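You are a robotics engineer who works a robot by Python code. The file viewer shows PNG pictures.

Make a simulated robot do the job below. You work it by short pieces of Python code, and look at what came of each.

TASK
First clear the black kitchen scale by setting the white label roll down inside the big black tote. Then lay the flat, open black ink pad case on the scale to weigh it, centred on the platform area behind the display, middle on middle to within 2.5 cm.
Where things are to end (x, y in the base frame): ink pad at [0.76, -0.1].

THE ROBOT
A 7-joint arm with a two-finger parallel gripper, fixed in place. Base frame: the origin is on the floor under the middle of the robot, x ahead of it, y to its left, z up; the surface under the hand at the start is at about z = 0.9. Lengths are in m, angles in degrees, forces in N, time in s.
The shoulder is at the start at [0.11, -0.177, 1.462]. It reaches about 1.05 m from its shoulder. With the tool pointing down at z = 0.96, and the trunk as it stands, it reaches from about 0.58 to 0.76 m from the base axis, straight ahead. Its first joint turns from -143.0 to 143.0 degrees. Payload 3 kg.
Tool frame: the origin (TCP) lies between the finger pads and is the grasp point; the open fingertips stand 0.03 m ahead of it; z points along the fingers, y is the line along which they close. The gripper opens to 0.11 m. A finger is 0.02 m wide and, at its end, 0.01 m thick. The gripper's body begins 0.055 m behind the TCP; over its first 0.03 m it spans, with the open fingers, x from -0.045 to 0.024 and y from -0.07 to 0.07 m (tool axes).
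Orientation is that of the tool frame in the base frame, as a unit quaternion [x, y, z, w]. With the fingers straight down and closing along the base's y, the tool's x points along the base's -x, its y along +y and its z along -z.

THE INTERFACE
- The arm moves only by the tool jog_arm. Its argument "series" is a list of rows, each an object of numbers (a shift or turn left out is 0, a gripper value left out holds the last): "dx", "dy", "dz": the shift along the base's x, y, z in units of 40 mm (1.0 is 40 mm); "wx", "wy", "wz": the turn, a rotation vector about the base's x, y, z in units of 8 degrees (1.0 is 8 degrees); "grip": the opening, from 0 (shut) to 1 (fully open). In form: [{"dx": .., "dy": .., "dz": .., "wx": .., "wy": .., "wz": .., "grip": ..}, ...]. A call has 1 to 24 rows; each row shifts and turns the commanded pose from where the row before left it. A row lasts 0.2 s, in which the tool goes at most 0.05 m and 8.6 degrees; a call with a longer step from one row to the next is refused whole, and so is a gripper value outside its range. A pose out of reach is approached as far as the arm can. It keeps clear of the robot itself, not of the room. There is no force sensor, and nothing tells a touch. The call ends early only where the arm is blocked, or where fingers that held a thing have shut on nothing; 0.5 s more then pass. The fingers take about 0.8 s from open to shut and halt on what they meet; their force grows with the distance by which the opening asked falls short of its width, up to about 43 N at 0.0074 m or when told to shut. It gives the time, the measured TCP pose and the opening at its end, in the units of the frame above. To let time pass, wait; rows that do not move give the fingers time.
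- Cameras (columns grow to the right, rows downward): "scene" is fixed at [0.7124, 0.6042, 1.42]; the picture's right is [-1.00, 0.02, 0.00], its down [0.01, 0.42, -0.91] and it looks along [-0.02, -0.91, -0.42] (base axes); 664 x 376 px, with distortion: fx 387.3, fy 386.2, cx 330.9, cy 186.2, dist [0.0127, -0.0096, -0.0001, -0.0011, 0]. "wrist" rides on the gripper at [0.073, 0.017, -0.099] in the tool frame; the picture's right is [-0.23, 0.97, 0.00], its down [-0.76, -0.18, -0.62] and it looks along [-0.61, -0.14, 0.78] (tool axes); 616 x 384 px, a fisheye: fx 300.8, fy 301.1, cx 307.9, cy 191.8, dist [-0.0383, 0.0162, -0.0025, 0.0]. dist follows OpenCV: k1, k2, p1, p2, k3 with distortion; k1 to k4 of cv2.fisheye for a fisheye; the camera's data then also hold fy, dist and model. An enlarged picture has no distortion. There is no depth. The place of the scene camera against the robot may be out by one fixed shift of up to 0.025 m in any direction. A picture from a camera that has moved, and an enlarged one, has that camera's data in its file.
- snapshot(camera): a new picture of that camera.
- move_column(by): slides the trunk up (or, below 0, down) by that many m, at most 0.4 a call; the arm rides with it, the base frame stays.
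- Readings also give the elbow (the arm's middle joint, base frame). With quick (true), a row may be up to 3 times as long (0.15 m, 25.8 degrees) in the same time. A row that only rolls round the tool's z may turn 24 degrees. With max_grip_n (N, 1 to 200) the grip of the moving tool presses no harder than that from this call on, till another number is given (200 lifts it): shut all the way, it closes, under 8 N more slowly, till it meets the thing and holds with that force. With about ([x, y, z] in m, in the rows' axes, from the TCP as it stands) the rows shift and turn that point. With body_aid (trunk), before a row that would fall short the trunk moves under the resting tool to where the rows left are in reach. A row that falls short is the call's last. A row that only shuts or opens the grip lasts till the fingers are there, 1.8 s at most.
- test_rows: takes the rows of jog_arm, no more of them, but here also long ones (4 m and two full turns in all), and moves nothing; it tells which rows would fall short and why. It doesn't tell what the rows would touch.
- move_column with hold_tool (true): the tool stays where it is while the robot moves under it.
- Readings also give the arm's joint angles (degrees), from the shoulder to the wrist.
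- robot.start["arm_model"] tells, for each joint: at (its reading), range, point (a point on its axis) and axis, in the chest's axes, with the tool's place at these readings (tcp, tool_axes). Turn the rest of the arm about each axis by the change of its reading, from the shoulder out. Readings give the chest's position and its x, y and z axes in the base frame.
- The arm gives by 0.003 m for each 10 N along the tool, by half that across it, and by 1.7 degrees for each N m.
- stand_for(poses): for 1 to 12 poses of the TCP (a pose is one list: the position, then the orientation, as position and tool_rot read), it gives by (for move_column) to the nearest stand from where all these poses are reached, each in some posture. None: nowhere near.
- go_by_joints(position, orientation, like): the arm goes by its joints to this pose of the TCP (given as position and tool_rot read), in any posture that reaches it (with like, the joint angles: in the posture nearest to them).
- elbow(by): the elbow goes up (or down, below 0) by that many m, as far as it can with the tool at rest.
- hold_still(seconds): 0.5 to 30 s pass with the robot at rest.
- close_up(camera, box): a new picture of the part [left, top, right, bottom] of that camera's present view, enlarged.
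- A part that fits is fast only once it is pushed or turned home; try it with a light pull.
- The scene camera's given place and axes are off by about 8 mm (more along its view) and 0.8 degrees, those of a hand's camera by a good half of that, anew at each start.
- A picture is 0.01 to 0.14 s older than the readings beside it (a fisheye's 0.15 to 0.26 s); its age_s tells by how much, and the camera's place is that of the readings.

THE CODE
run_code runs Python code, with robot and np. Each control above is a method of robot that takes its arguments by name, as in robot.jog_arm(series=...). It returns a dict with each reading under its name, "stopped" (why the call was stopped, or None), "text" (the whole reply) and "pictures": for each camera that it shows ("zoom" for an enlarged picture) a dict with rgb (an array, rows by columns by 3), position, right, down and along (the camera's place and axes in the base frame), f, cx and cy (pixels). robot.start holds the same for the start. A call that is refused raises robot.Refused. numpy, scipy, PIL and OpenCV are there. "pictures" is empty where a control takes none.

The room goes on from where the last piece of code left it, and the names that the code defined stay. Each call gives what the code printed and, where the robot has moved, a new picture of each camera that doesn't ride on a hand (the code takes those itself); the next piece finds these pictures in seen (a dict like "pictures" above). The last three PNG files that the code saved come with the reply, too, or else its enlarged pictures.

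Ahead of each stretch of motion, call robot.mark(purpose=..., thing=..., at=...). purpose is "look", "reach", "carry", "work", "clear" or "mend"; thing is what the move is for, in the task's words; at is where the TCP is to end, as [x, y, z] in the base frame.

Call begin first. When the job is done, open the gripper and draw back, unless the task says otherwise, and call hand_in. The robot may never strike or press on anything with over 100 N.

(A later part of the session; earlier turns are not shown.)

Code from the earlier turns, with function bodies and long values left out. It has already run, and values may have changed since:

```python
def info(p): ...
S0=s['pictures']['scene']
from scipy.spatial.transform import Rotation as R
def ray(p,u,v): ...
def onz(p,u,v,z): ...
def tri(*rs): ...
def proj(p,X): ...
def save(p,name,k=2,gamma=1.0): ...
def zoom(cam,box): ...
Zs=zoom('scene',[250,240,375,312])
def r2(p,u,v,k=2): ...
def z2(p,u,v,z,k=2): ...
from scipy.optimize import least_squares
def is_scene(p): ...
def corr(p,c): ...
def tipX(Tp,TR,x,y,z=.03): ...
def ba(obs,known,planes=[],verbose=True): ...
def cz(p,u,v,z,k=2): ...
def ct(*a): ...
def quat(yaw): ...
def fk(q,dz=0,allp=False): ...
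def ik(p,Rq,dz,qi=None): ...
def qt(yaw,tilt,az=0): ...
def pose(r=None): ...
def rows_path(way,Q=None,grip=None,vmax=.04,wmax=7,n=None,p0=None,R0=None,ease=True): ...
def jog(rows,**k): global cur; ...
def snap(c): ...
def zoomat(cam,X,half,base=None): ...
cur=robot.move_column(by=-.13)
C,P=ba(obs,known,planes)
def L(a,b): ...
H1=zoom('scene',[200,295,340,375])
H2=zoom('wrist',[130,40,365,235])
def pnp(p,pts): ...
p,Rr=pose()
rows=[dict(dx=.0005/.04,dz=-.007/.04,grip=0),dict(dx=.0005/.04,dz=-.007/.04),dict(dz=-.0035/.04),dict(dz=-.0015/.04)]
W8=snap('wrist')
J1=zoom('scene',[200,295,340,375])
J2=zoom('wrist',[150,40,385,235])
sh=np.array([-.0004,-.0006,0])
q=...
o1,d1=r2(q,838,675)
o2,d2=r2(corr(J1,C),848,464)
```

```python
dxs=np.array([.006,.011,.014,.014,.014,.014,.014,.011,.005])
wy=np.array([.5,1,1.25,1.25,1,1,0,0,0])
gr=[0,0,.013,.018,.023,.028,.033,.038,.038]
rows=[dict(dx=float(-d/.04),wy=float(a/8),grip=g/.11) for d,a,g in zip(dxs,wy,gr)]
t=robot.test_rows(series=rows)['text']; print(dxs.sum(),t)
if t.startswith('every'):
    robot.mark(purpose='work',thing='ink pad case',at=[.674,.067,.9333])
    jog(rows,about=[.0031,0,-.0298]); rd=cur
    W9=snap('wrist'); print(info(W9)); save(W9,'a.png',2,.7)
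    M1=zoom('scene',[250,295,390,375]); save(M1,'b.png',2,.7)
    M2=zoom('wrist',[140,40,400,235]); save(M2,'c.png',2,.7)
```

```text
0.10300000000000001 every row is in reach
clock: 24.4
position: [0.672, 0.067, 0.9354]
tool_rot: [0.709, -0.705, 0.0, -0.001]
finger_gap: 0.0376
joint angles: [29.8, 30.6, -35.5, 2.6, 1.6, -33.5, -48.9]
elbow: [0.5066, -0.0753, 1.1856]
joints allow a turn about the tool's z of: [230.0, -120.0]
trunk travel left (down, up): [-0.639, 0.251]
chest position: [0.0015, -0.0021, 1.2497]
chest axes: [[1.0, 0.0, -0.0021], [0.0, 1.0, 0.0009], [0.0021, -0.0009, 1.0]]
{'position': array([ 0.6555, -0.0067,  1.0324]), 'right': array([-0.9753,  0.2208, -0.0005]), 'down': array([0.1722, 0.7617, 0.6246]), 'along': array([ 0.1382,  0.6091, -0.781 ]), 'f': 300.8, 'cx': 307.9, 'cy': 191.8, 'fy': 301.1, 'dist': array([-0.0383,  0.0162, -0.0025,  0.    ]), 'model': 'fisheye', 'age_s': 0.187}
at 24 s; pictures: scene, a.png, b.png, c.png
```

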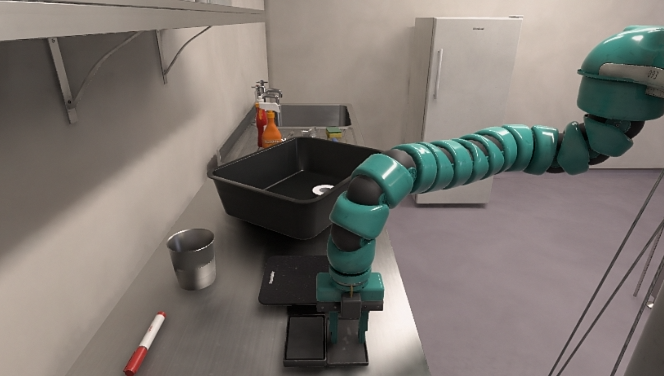

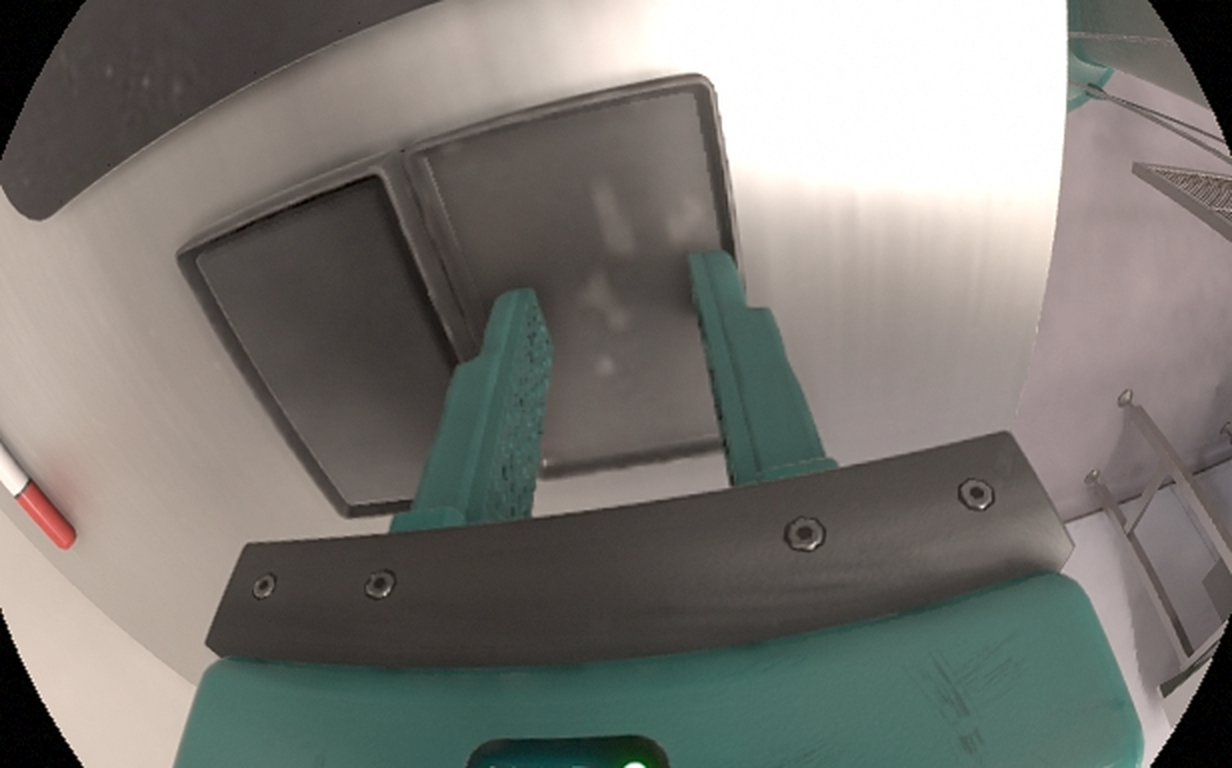

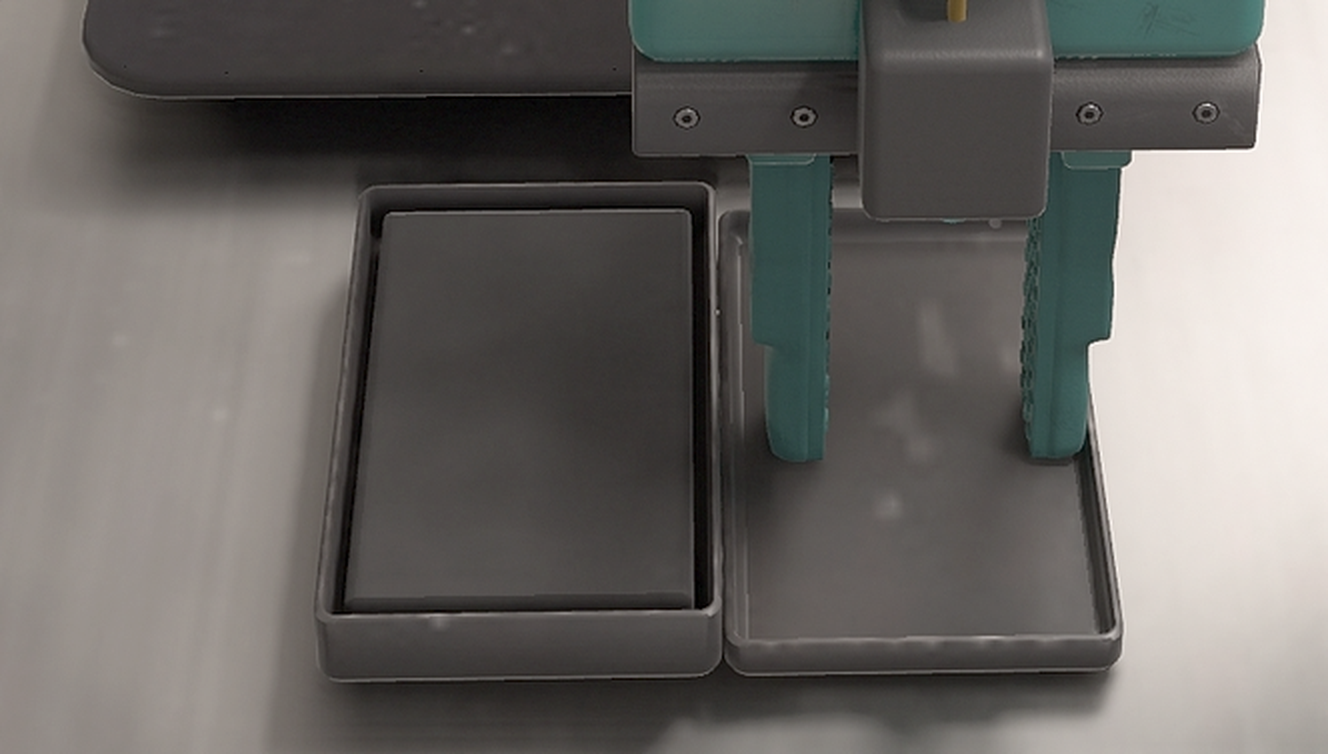

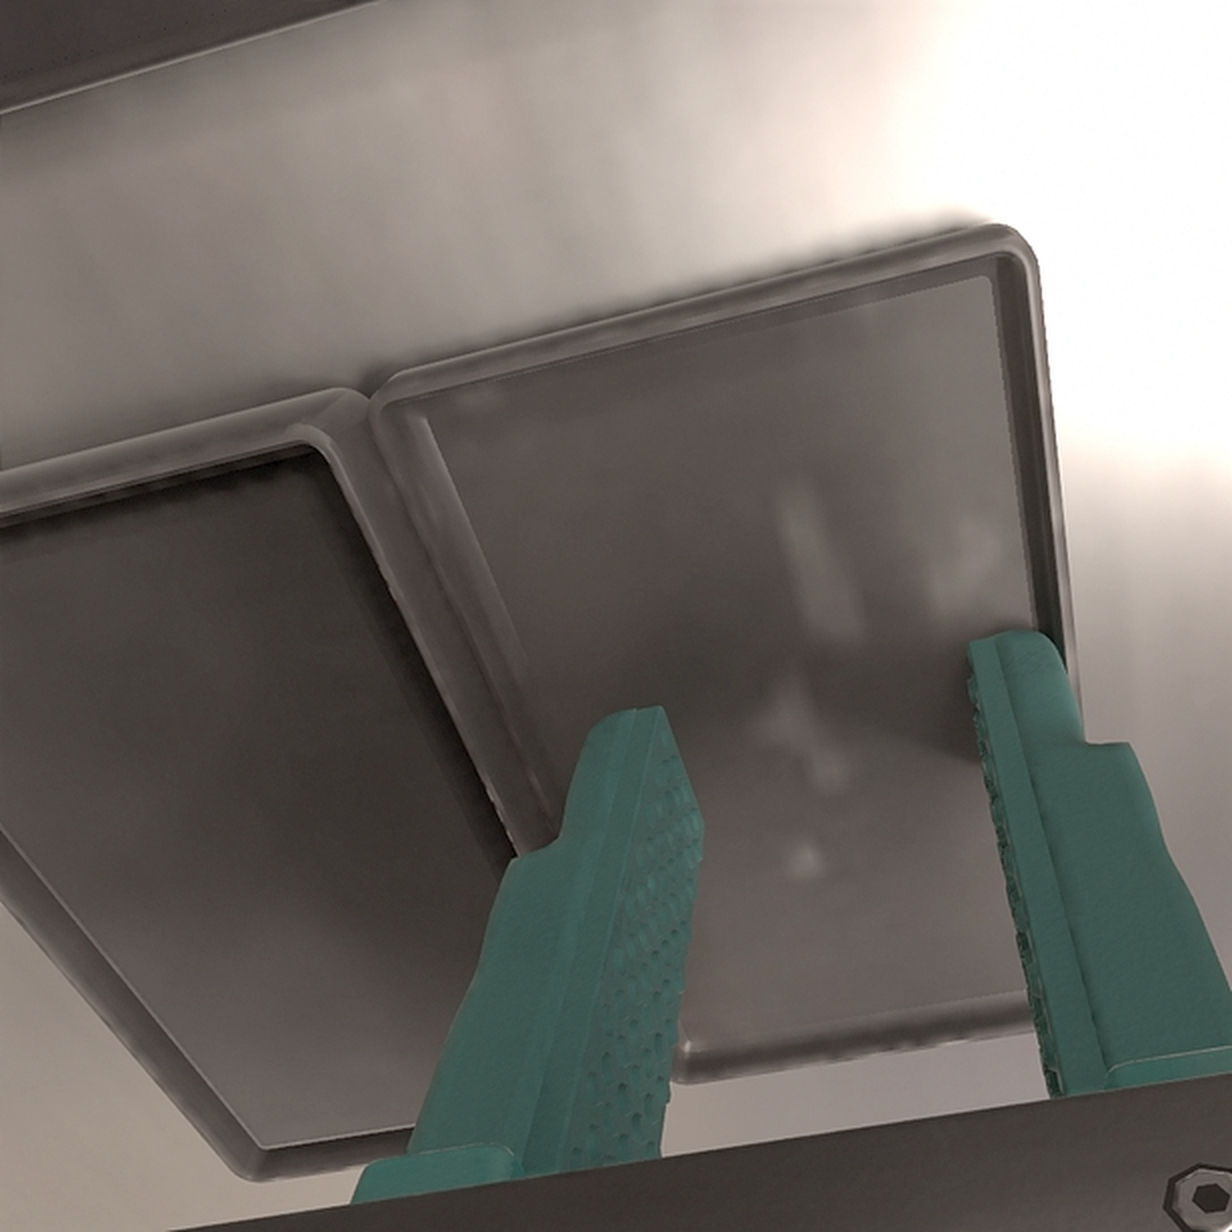

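```python
N={'rim4':cz(M1,365,188,.915),'rim3':cz(M1,711,185,.915),'rim2':cz(M1,718,610,.915),'rim1':cz(M1,319,615,.915),'i1':cz(M1,349,598,.9133),'spot':cz(M1,888,507,.9023)}
for k,v in N.items(): print(k,v,v-P[k])
sh=np.mean([v-P[k] for k,v in N.items()],0); print(sh)
q=pnp(M2,[(P['lid']+sh,1022,245),(P['rim3']+sh,322,436),(P['i1']+sh,262,1145),(P['rim1']+sh,245,1177),(P['spot']+sh,803,860)])
for a,b in (((662,706),(823,460)),((972,642),(1031,458))):
    o1,d1=r2(q,*a); o2,d2=r2(corr(M1,C),*b); print(tri((o1+[0,.0095,0],d1),(o2-[0,.0095,0],d2)))
print('scale',[cz(Zs,*uv,.9176) for uv in [(145,400),(1188,400),(300,162),(1000,161),(300,664),(1000,659)]])
p,_=pose()
seq=[p,p+[.003,0,.022],[.746,.066,.955],[.746,.066,.935],[.748,.06,.98],[.794,-.103,.975],[.794,-.103,.952],[.785,-.103,1.03]]
print(robot.test_rows(series=[L(a,b) for a,b in zip(seq[:-1],seq[1:])])['text'])
```

```text
rim4 [0.7846 0.0124 0.915 ] [-0.1149 -0.0009 -0.0001]
rim3 [0.7139 0.0129 0.915 ] [-0.1163 -0.     -0.    ]
rim2 [0.7136 0.12   0.915 ] [-0.1171  0.0004 -0.    ]
rim1 [0.7844 0.1197 0.915 ] [-0.1157  0.0001 -0.    ]
i1 [0.7796 0.1145 0.9133] [-0.1157 -0.0003 -0.    ]
spot [0.6814 0.0853 0.9023] [-0.116   0.0003 -0.    ]
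[-0.1159 -0.0001 -0.    ]
pnp [-0.0013 -0.0022  0.0016] [ 0.0529 -0.1861 -0.0176] 2.9734979824499295
(array([0.6932, 0.0656, 0.9039]), [2.343344679363211e-05, 2.3433446793979764e-05])
(array([0.6533, 0.0657, 0.9036]), [0.0002815065075974453, 0.000281506507597407])
scale [array([ 0.8487, -0.0994,  0.9176]), array([ 0.6307, -0.0953,  0.9176]), array([ 0.8254, -0.187 ,  0.9176]), array([ 0.6651, -0.1844,  0.9176]), array([ 0.8079, -0.0174,  0.9176]), array([ 0.6745, -0.0161,  0.9176])]
every row is in reach
at 24 s; pictures: scene
```

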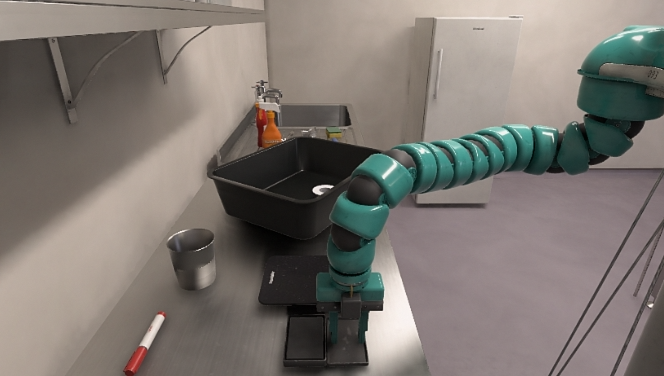

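```python
steps=[(.001,.012,None),(.002,.012,None),(.014,.005,.1),(.024,0,None),(.022,-.002,None),(.010,-.005,None),(.002,-.008,None),(0,-.008,None),(0,-.004,None),(0,-.0013,None)]
rows=[]
for dx,dz,g in steps:
    r=dict(dx=dx/.04,dz=dz/.04)
    if g: r['grip']=g/.11
    rows.append(r)
t=robot.test_rows(series=rows)['text']; print(t)
if t.startswith('every'):
    robot.mark(purpose='reach',thing='ink pad case',at=[.748,.066,.9345])
    jog(rows)
    W10=snap('wrist'); print(info(W10)); save(W10,'a.png',2,.7)
    N1=zoom('scene',[250,295,390,375]); save(N1,'b.png',2,.7)
    N2=zoom('wrist',[190,30,460,240]); save(N2,'c.png',2,.7)
```

```text
every row is in reach
clock: 26.8
position: [0.7468, 0.0678, 0.9342]
tool_rot: [0.709, -0.705, -0.003, -0.002]
finger_gap: 0.0994
joint angles: [2.5, 31.9, -16.0, 0.3, 3.3, -31.9, -60.6]
elbow: [0.5555, -0.0432, 1.2036]
joints allow a turn about the tool's z of: [250.0, -110.0]
trunk travel left (down, up): [-0.639, 0.251]
chest position: [0.0019, -0.0019, 1.2497]
chest axes: [[1.0, 0.0001, -0.0024], [-0.0001, 1.0, 0.0007], [0.0024, -0.0007, 1.0]]
{'position': array([ 0.7309, -0.0053,  1.033 ]), 'right': array([-0.9746,  0.2239,  0.0039]), 'down': array([0.1765, 0.7571, 0.629 ]), 'along': array([ 0.1379,  0.6137, -0.7774]), 'f': 300.8, 'cx': 307.9, 'cy': 191.8, 'fy': 301.1, 'dist': array([-0.0383,  0.0162, -0.0025,  0.    ]), 'model': 'fisheye', 'age_s': 0.169}
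at 27 s; pictures: scene, a.png, b.png, c.png
```

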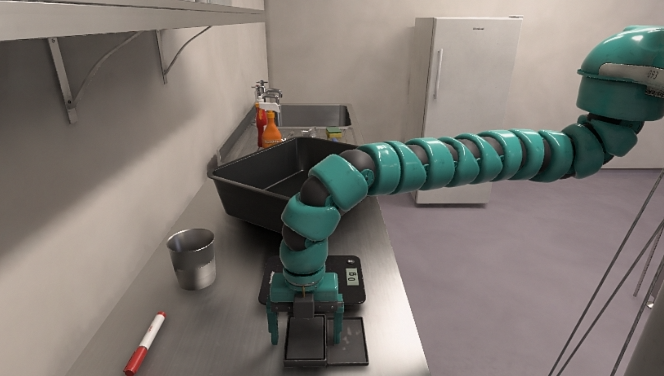

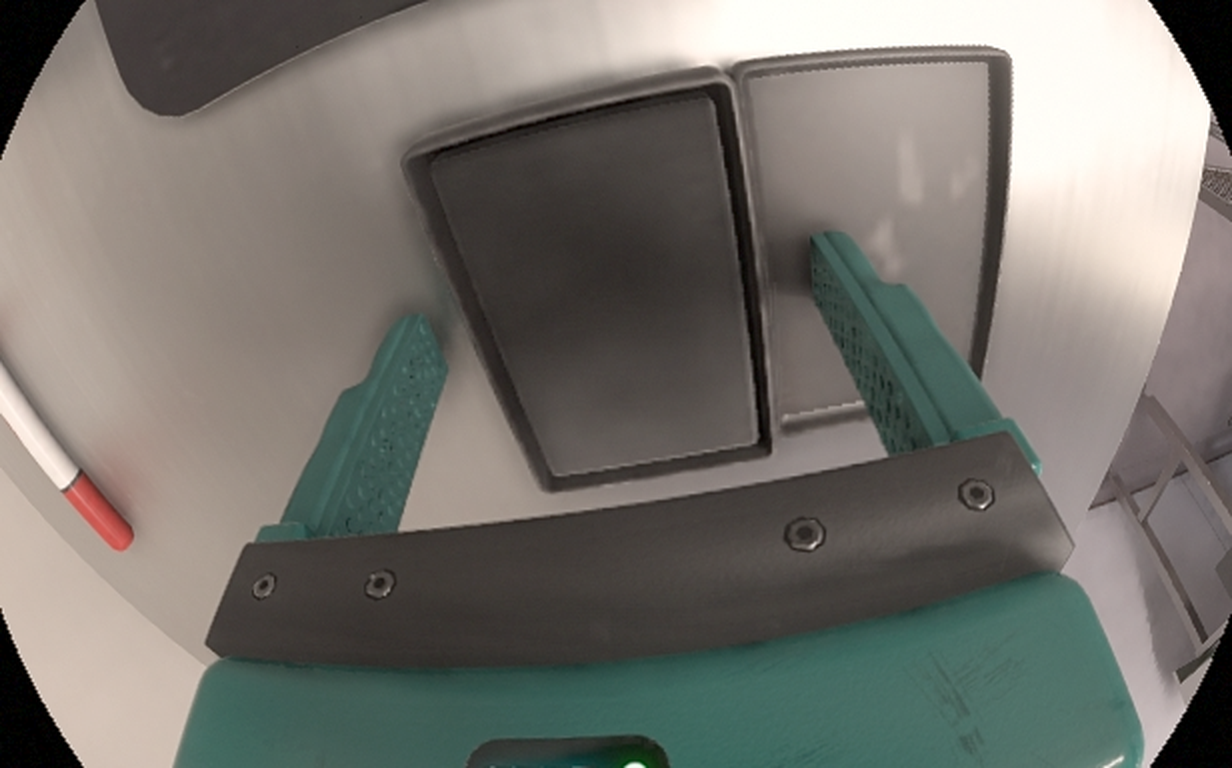

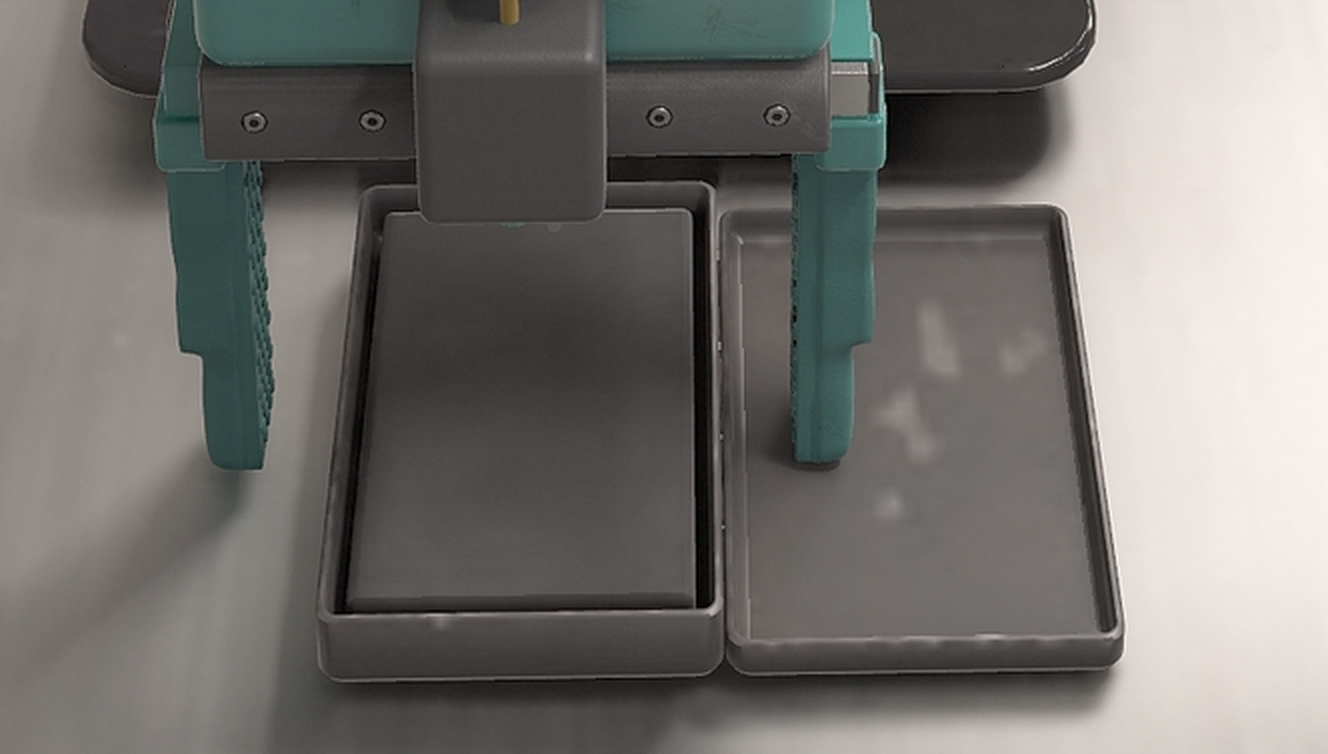

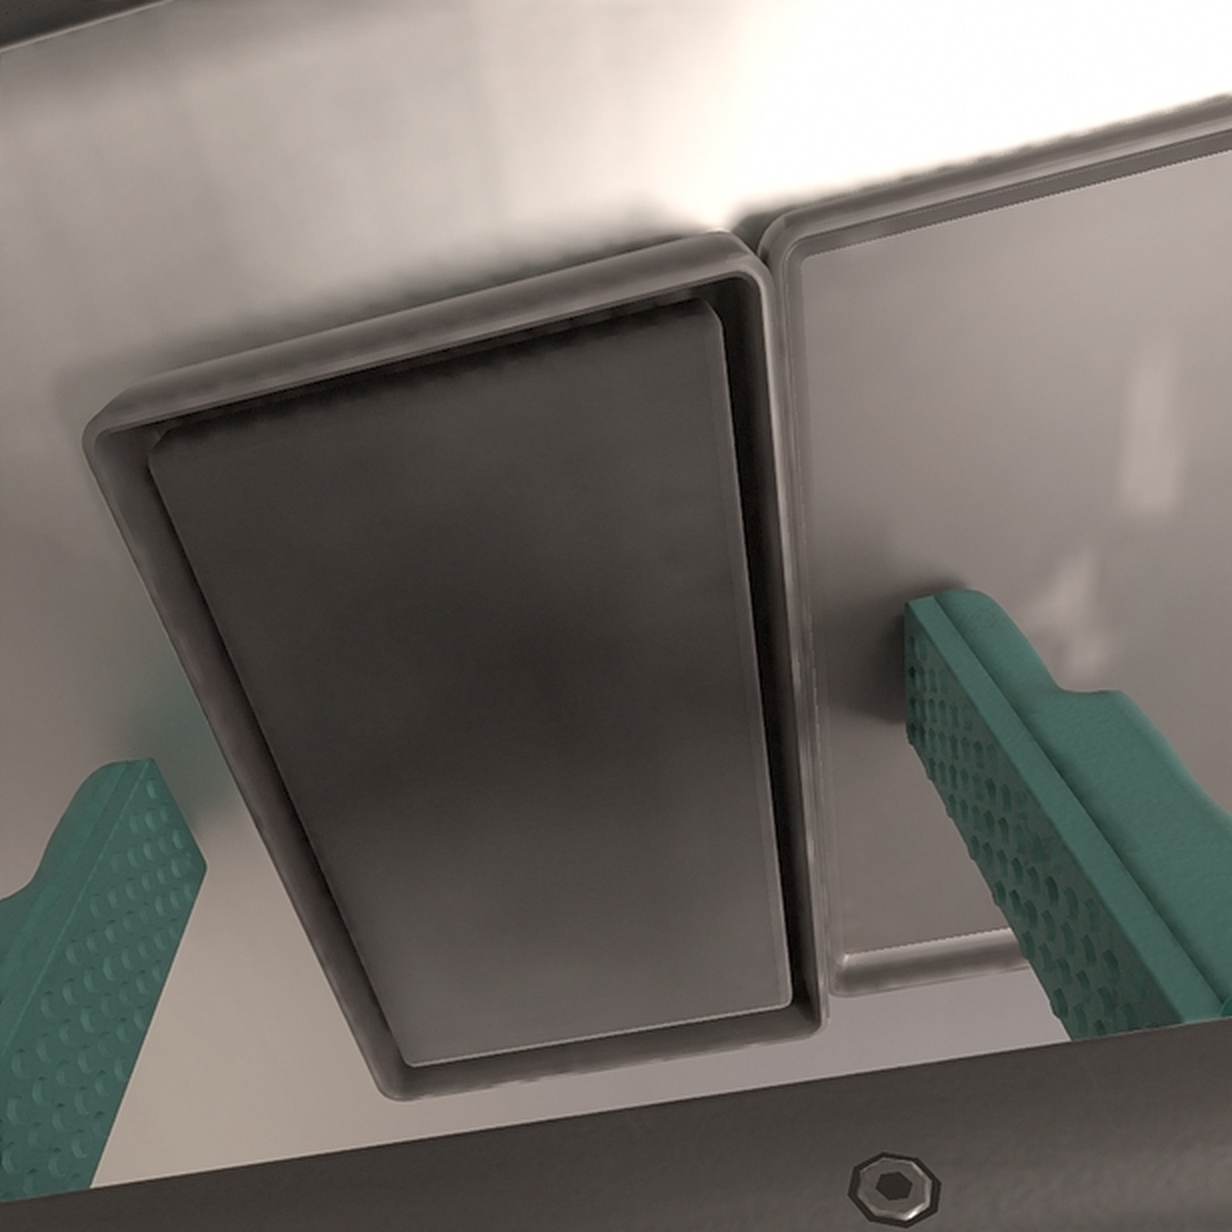

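```python
jog([{'grip':0}],max_grip_n=25); rp=cur
W11=snap('wrist'); print(info(W11)); save(W11,'a.png',2,.7)
O1=zoom('scene',[250,295,390,375]); save(O1,'b.png',2,.7)
```

```text
clock: 28.4
position: [0.7469, 0.0683, 0.934]
tool_rot: [0.709, -0.705, -0.003, 0.0]
finger_gap: 0.0755
joint angles: [1.7, 31.9, -15.5, 0.2, 3.1, -32.0, -60.8]
elbow: [0.5575, -0.0387, 1.2024]
joints allow a turn about the tool's z of: [250.0, -110.0]
trunk travel left (down, up): [-0.639, 0.251]
chest position: [0.0021, -0.0017, 1.2496]
chest axes: [[1.0, 0.0, -0.0025], [0.0, 1.0, 0.0006], [0.0025, -0.0006, 1.0]]
{'position': array([ 0.7314, -0.0048,  1.0309]), 'right': array([-0.9748,  0.2232,  0.0037]), 'down': array([0.1765, 0.7609, 0.6245]), 'along': array([ 0.1366,  0.6093, -0.781 ]), 'f': 300.8, 'cx': 307.9, 'cy': 191.8, 'fy': 301.1, 'dist': array([-0.0383,  0.0162, -0.0025,  0.    ]), 'model': 'fisheye', 'age_s': 0.168}
at 28 s; pictures: scene, a.png, b.png
```

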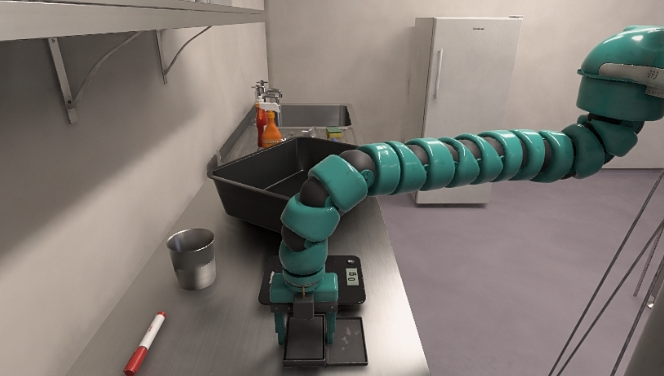

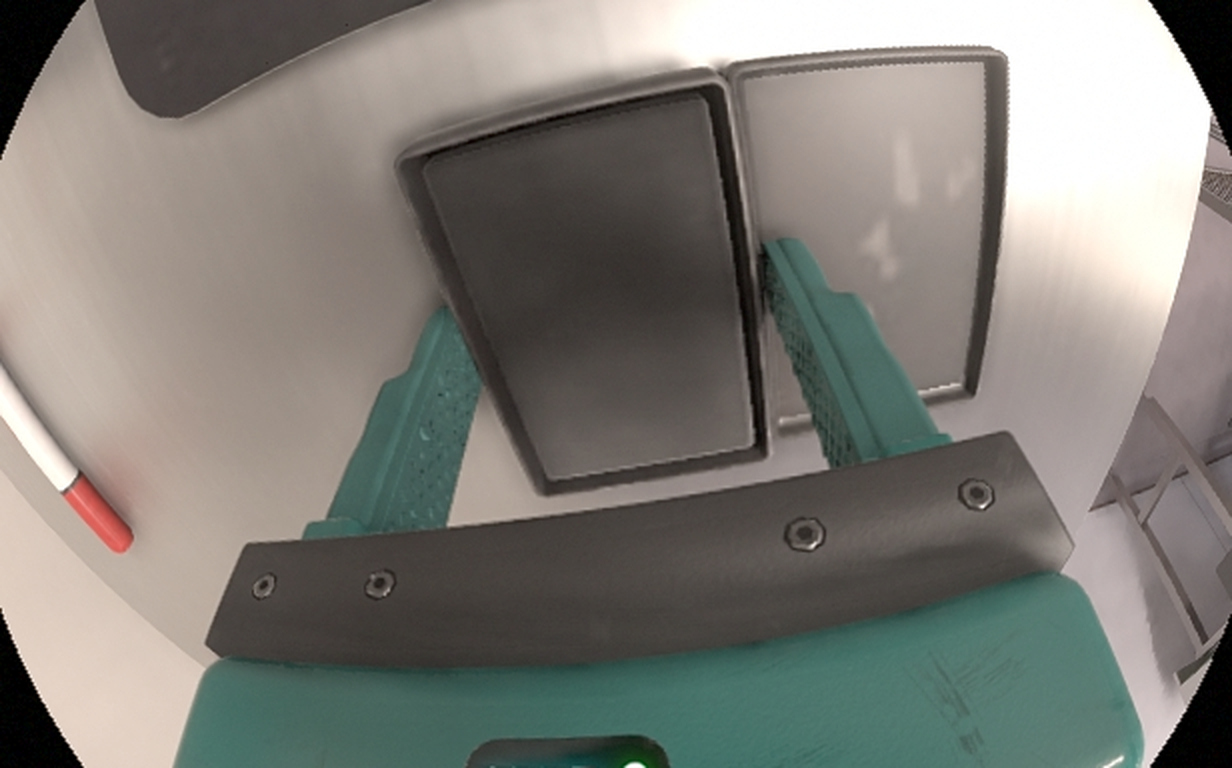

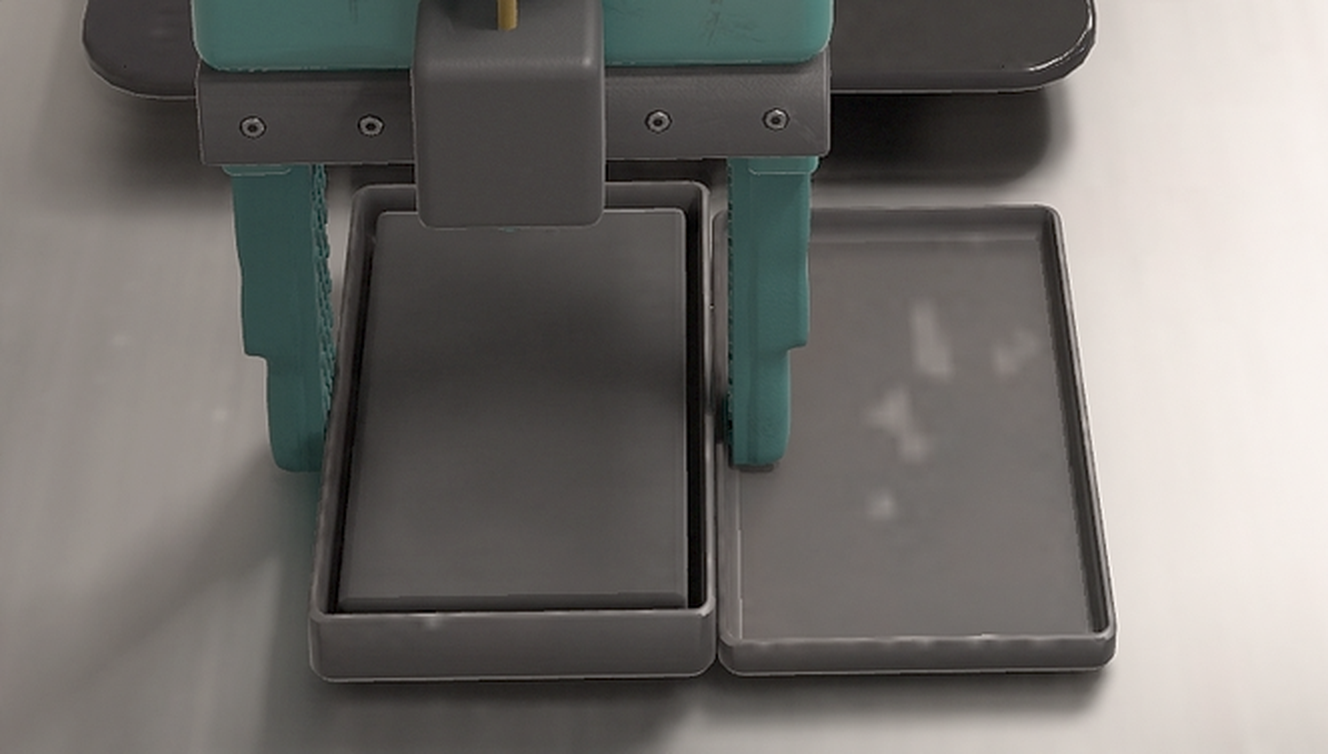

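```python
pg,_=pose(rp); place=pg+[.044,-.168,.0176]
robot.mark(purpose='carry',thing='ink pad case',at=place.tolist())
jog([dict(dz=.004/.04),dict(dz=.009/.04),dict(dz=.012/.04,dy=-.002/.04),dict(dz=.010/.04,dy=-.005/.04,dx=.001/.04)])
W12=snap('wrist'); save(W12,'a.png',2,.7)
O2=zoom('scene',[250,285,390,375]); save(O2,'b.png',2,.7)
```

```text
clock: 29.5
position: [0.7497, 0.0609, 0.9708]
tool_rot: [0.708, -0.706, -0.002, -0.001]
finger_gap: 0.0755
joint angles: [3.7, 32.6, -16.3, 1.1, 4.5, -33.6, -60.7]
elbow: [0.5573, -0.0473, 1.2196]
joints allow a turn about the tool's z of: [240.0, -110.0]
trunk travel left (down, up): [-0.639, 0.251]
chest position: [0.002, -0.002, 1.2497]
chest axes: [[1.0, 0.0, -0.0025], [0.0, 1.0, 0.0008], [0.0025, -0.0008, 1.0]]
at 30 s; pictures: scene, a.png, b.png
```

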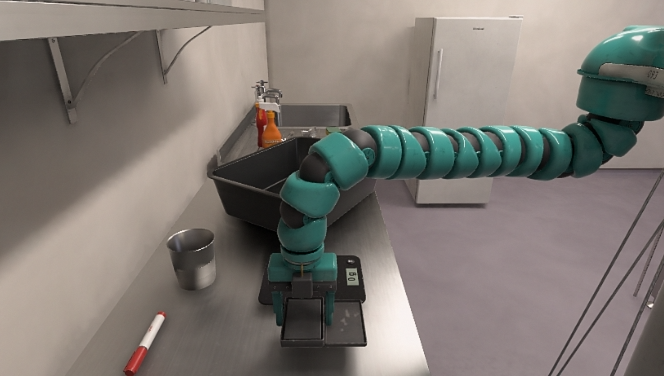

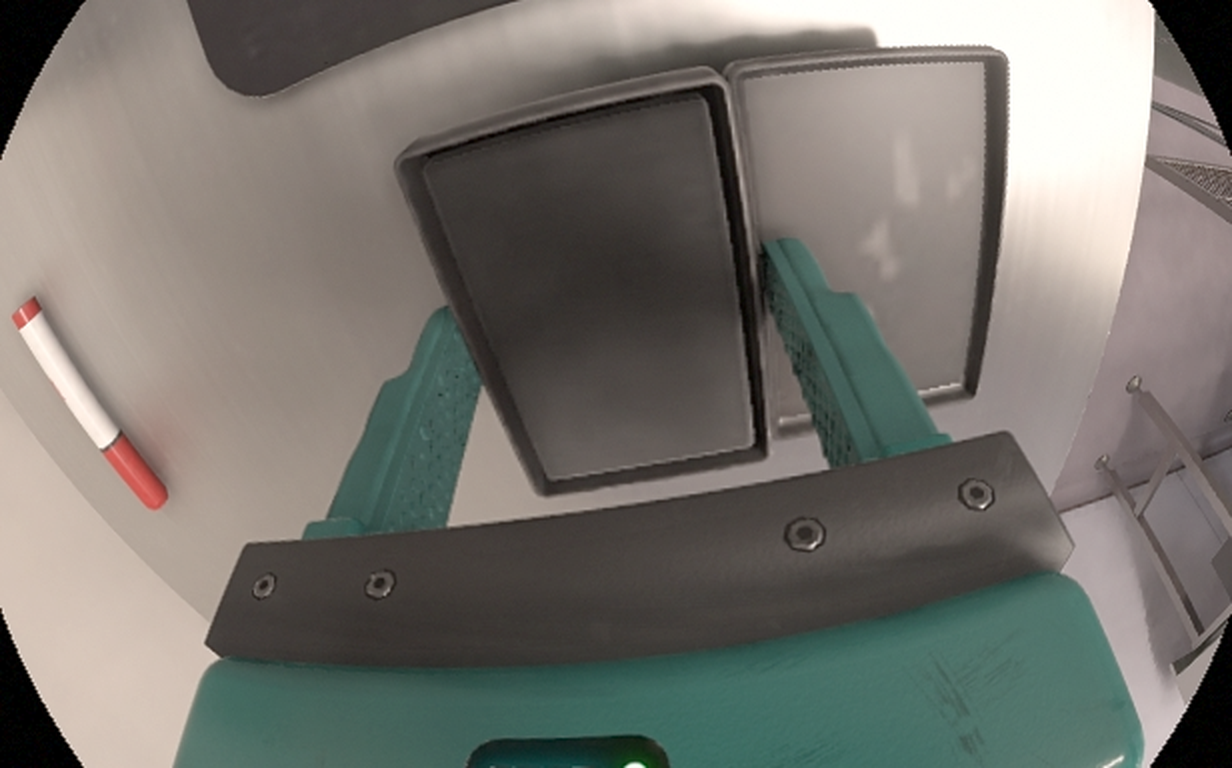

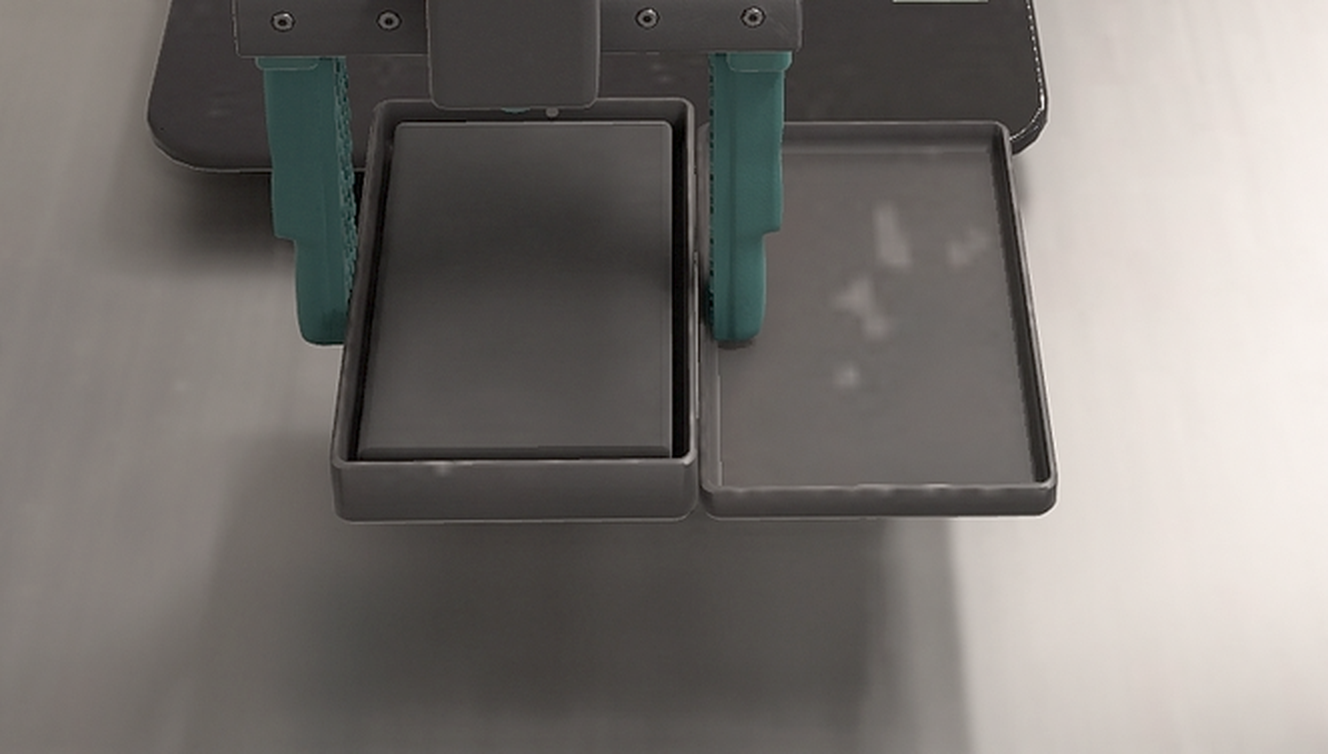

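```python
p,_=pose()
rows=rows_path([p+[.016,-.05,.009],p+[.036,-.125,.007],p+[.043,-.161,-.007]],vmax=.032)
rows+=[dict(dz=-.005/.04),dict(dz=-.003/.04),dict(dz=-.002/.04)]
t=robot.test_rows(series=rows)['text']; print(len(rows),t)
if t.startswith('every'):
    jog(rows)
    W13=snap('wrist'); save(W13,'a.png',2,.7)
    O3=zoom('scene',[250,240,375,312]); save(O3,'b.png',2,.7)
```

```text
10 every row is in reach
clock: 32.1
position: [0.7917, -0.1002, 0.952]
tool_rot: [0.709, -0.706, -0.003, -0.001]
finger_gap: 0.0755
joint angles: [15.0, 32.6, -14.5, 0.4, 4.0, -32.8, -75.8]
elbow: [0.5772, -0.1562, 1.2142]
joints allow a turn about the tool's z of: [260.0, -90.0]
trunk travel left (down, up): [-0.639, 0.251]
chest position: [0.0025, -0.0017, 1.2446]
chest axes: [[1.0, 0.0, -0.0026], [0.0, 1.0, 0.0013], [0.0026, -0.0013, 1.0]]
at 32 s; pictures: scene, a.png, b.png
```

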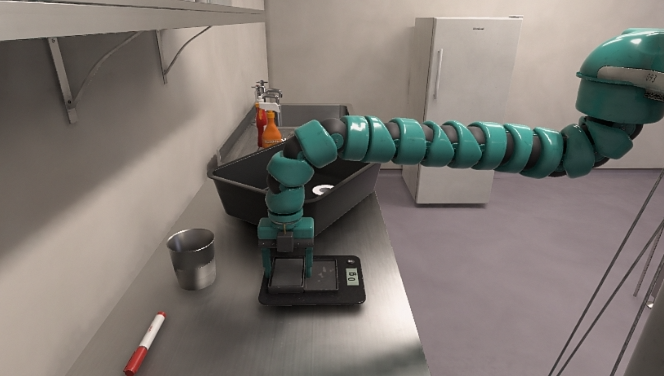

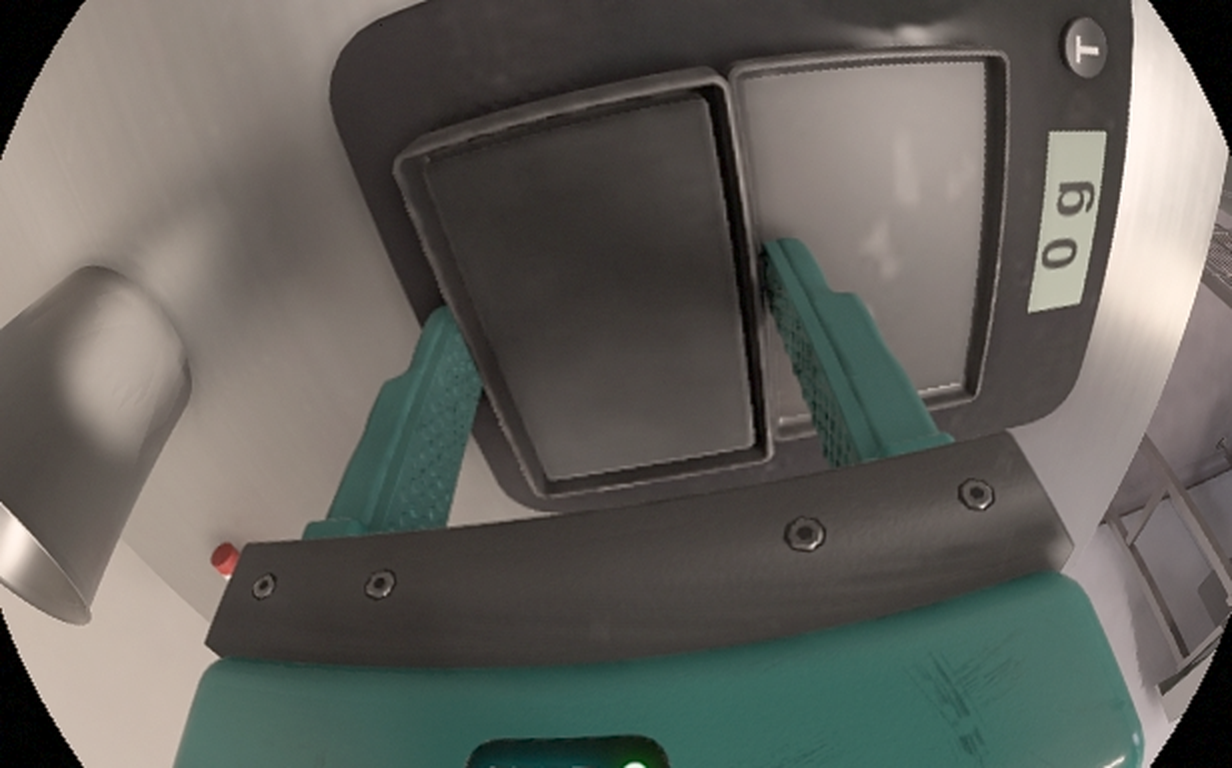

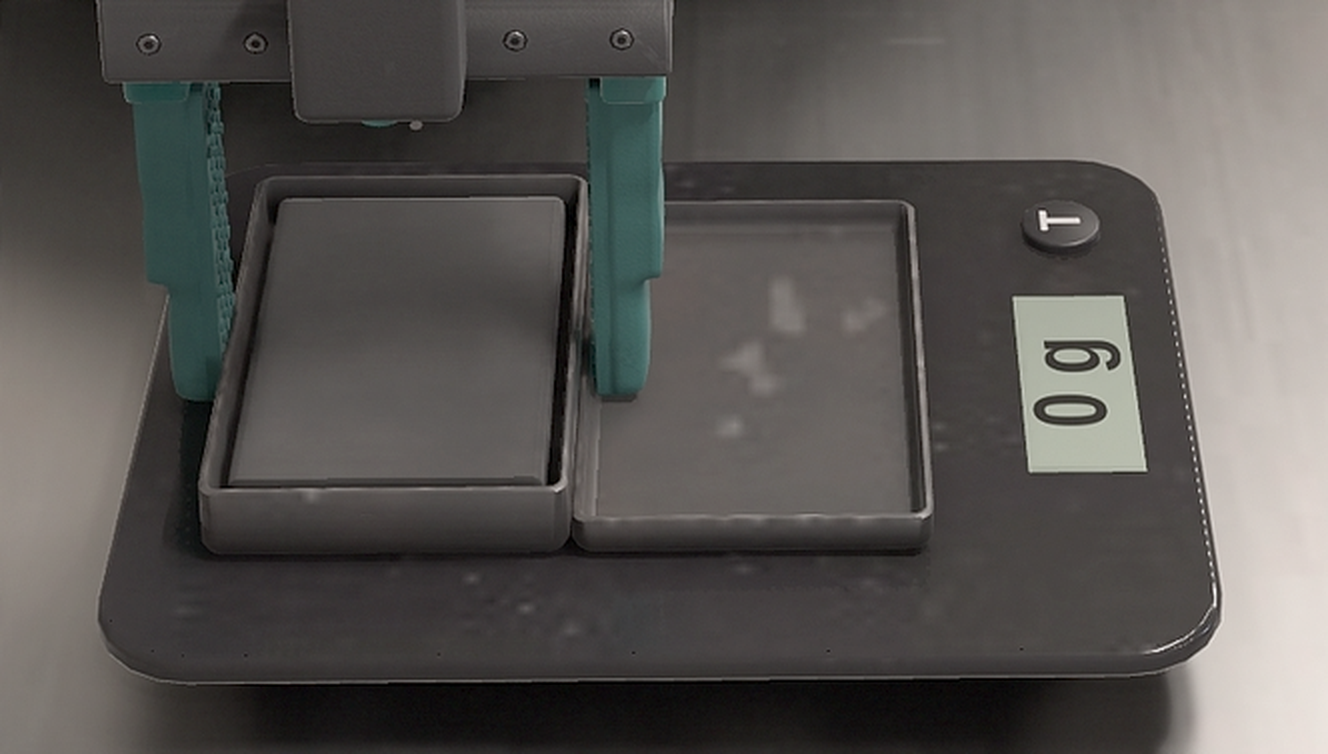

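```python
for uv in ((400,552),(760,550)):
    o,d=r2(corr(O3,C),*uv); print(o+d*(-.0467-o[1])/d[1])
jog([dict(dz=-.001/.04),dict(dz=-.0005/.04)])
O4=zoom('scene',[250,240,375,312]); save(O4,'b.png',2,.7)
```

```text
[ 0.7912 -0.0467  0.92  ]
[ 0.7203 -0.0467  0.9194]
clock: 32.8
position: [0.7912, -0.1009, 0.9526]
tool_rot: [0.708, -0.706, -0.003, 0.0]
finger_gap: 0.0755
joint angles: [14.7, 32.6, -14.4, 0.3, 3.9, -32.8, -75.8]
elbow: [0.577, -0.1559, 1.2107]
joints allow a turn about the tool's z of: [260.0, -90.0]
trunk travel left (down, up): [-0.639, 0.251]
chest position: [0.0023, -0.0016, 1.2446]
chest axes: [[1.0, 0.0, -0.0024], [0.0, 1.0, 0.0012], [0.0024, -0.0012, 1.0]]
at 33 s; pictures: scene, b.png
```

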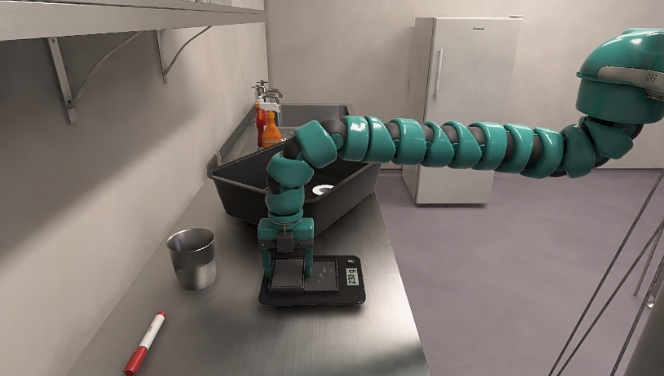

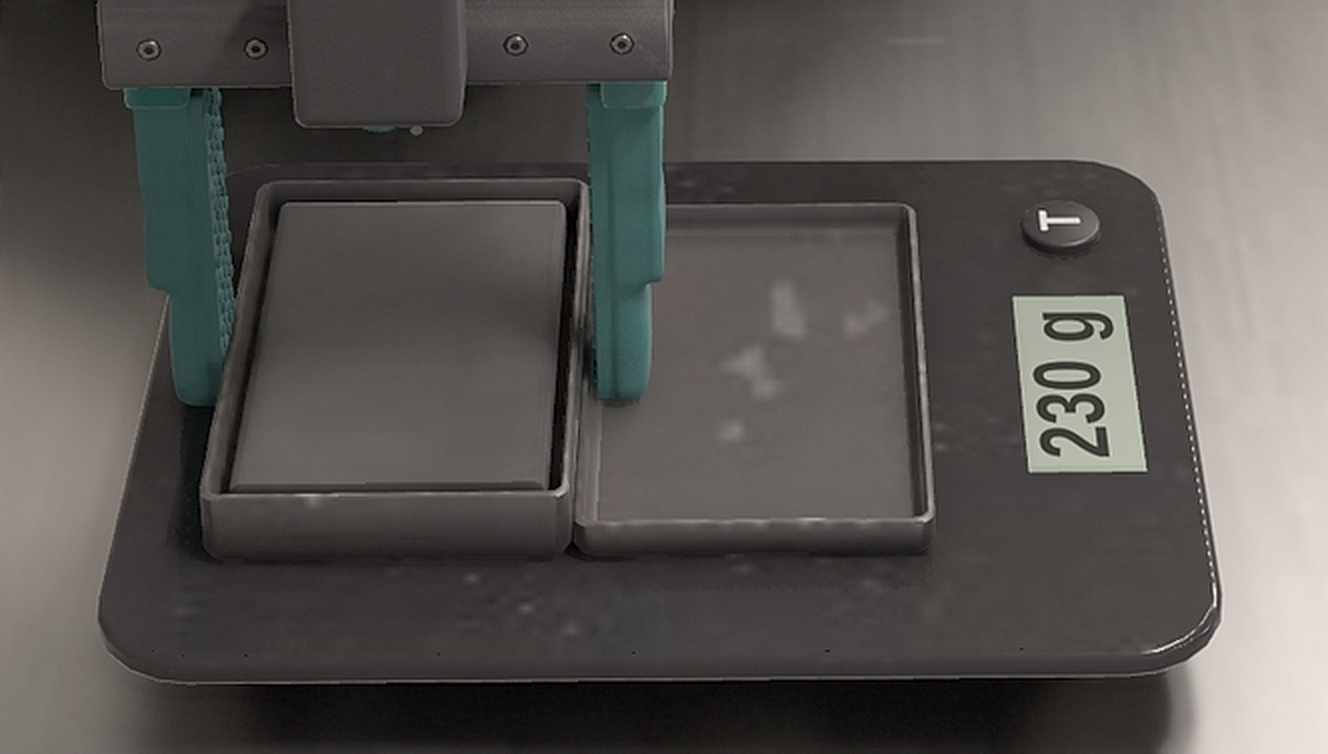

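```python
p,_=pose(); end=np.array([.755,-.10,1.09])
up=rows_path([p+[-.002,0,.04],end],vmax=.04)
for r in up[2:]: r['grip']=1
rows=[dict(grip=.09/.11,dz=.001/.04),dict(dz=0),dict(dz=0),dict(dz=.004/.04)]+up
t=robot.test_rows(series=rows)['text']; print(t)
if t.startswith('every'):
    robot.mark(purpose='clear',thing='ink pad case',at=end.tolist())
    jog(rows)
    W14=snap('wrist'); save(W14,'a.png',2,.7)
    O5=zoom('scene',[250,240,375,312]); save(O5,'b.png',2,.7)
    S1=snap('scene'); save(np.vstack([S0['rgb'],S1['rgb']]),'c.png',2,.8)
```

```text
every row is in reach
clock: 35.2
position: [0.7555, -0.0988, 1.0943]
tool_rot: [0.709, -0.705, -0.001, -0.003]
finger_gap: 0.1101
joint angles: [26.3, 36.0, -21.2, 3.8, 13.7, -39.2, -69.2]
elbow: [0.5487, -0.1755, 1.2964]
joints allow a turn about the tool's z of: [240.0, -100.0]
trunk travel left (down, up): [-0.639, 0.251]
chest position: [0.0033, -0.002, 1.2464]
chest axes: [[1.0, 0.0002, -0.0023], [-0.0002, 1.0, 0.0014], [0.0023, -0.0014, 1.0]]
at 35 s; pictures: scene, a.png, b.png, c.png
```

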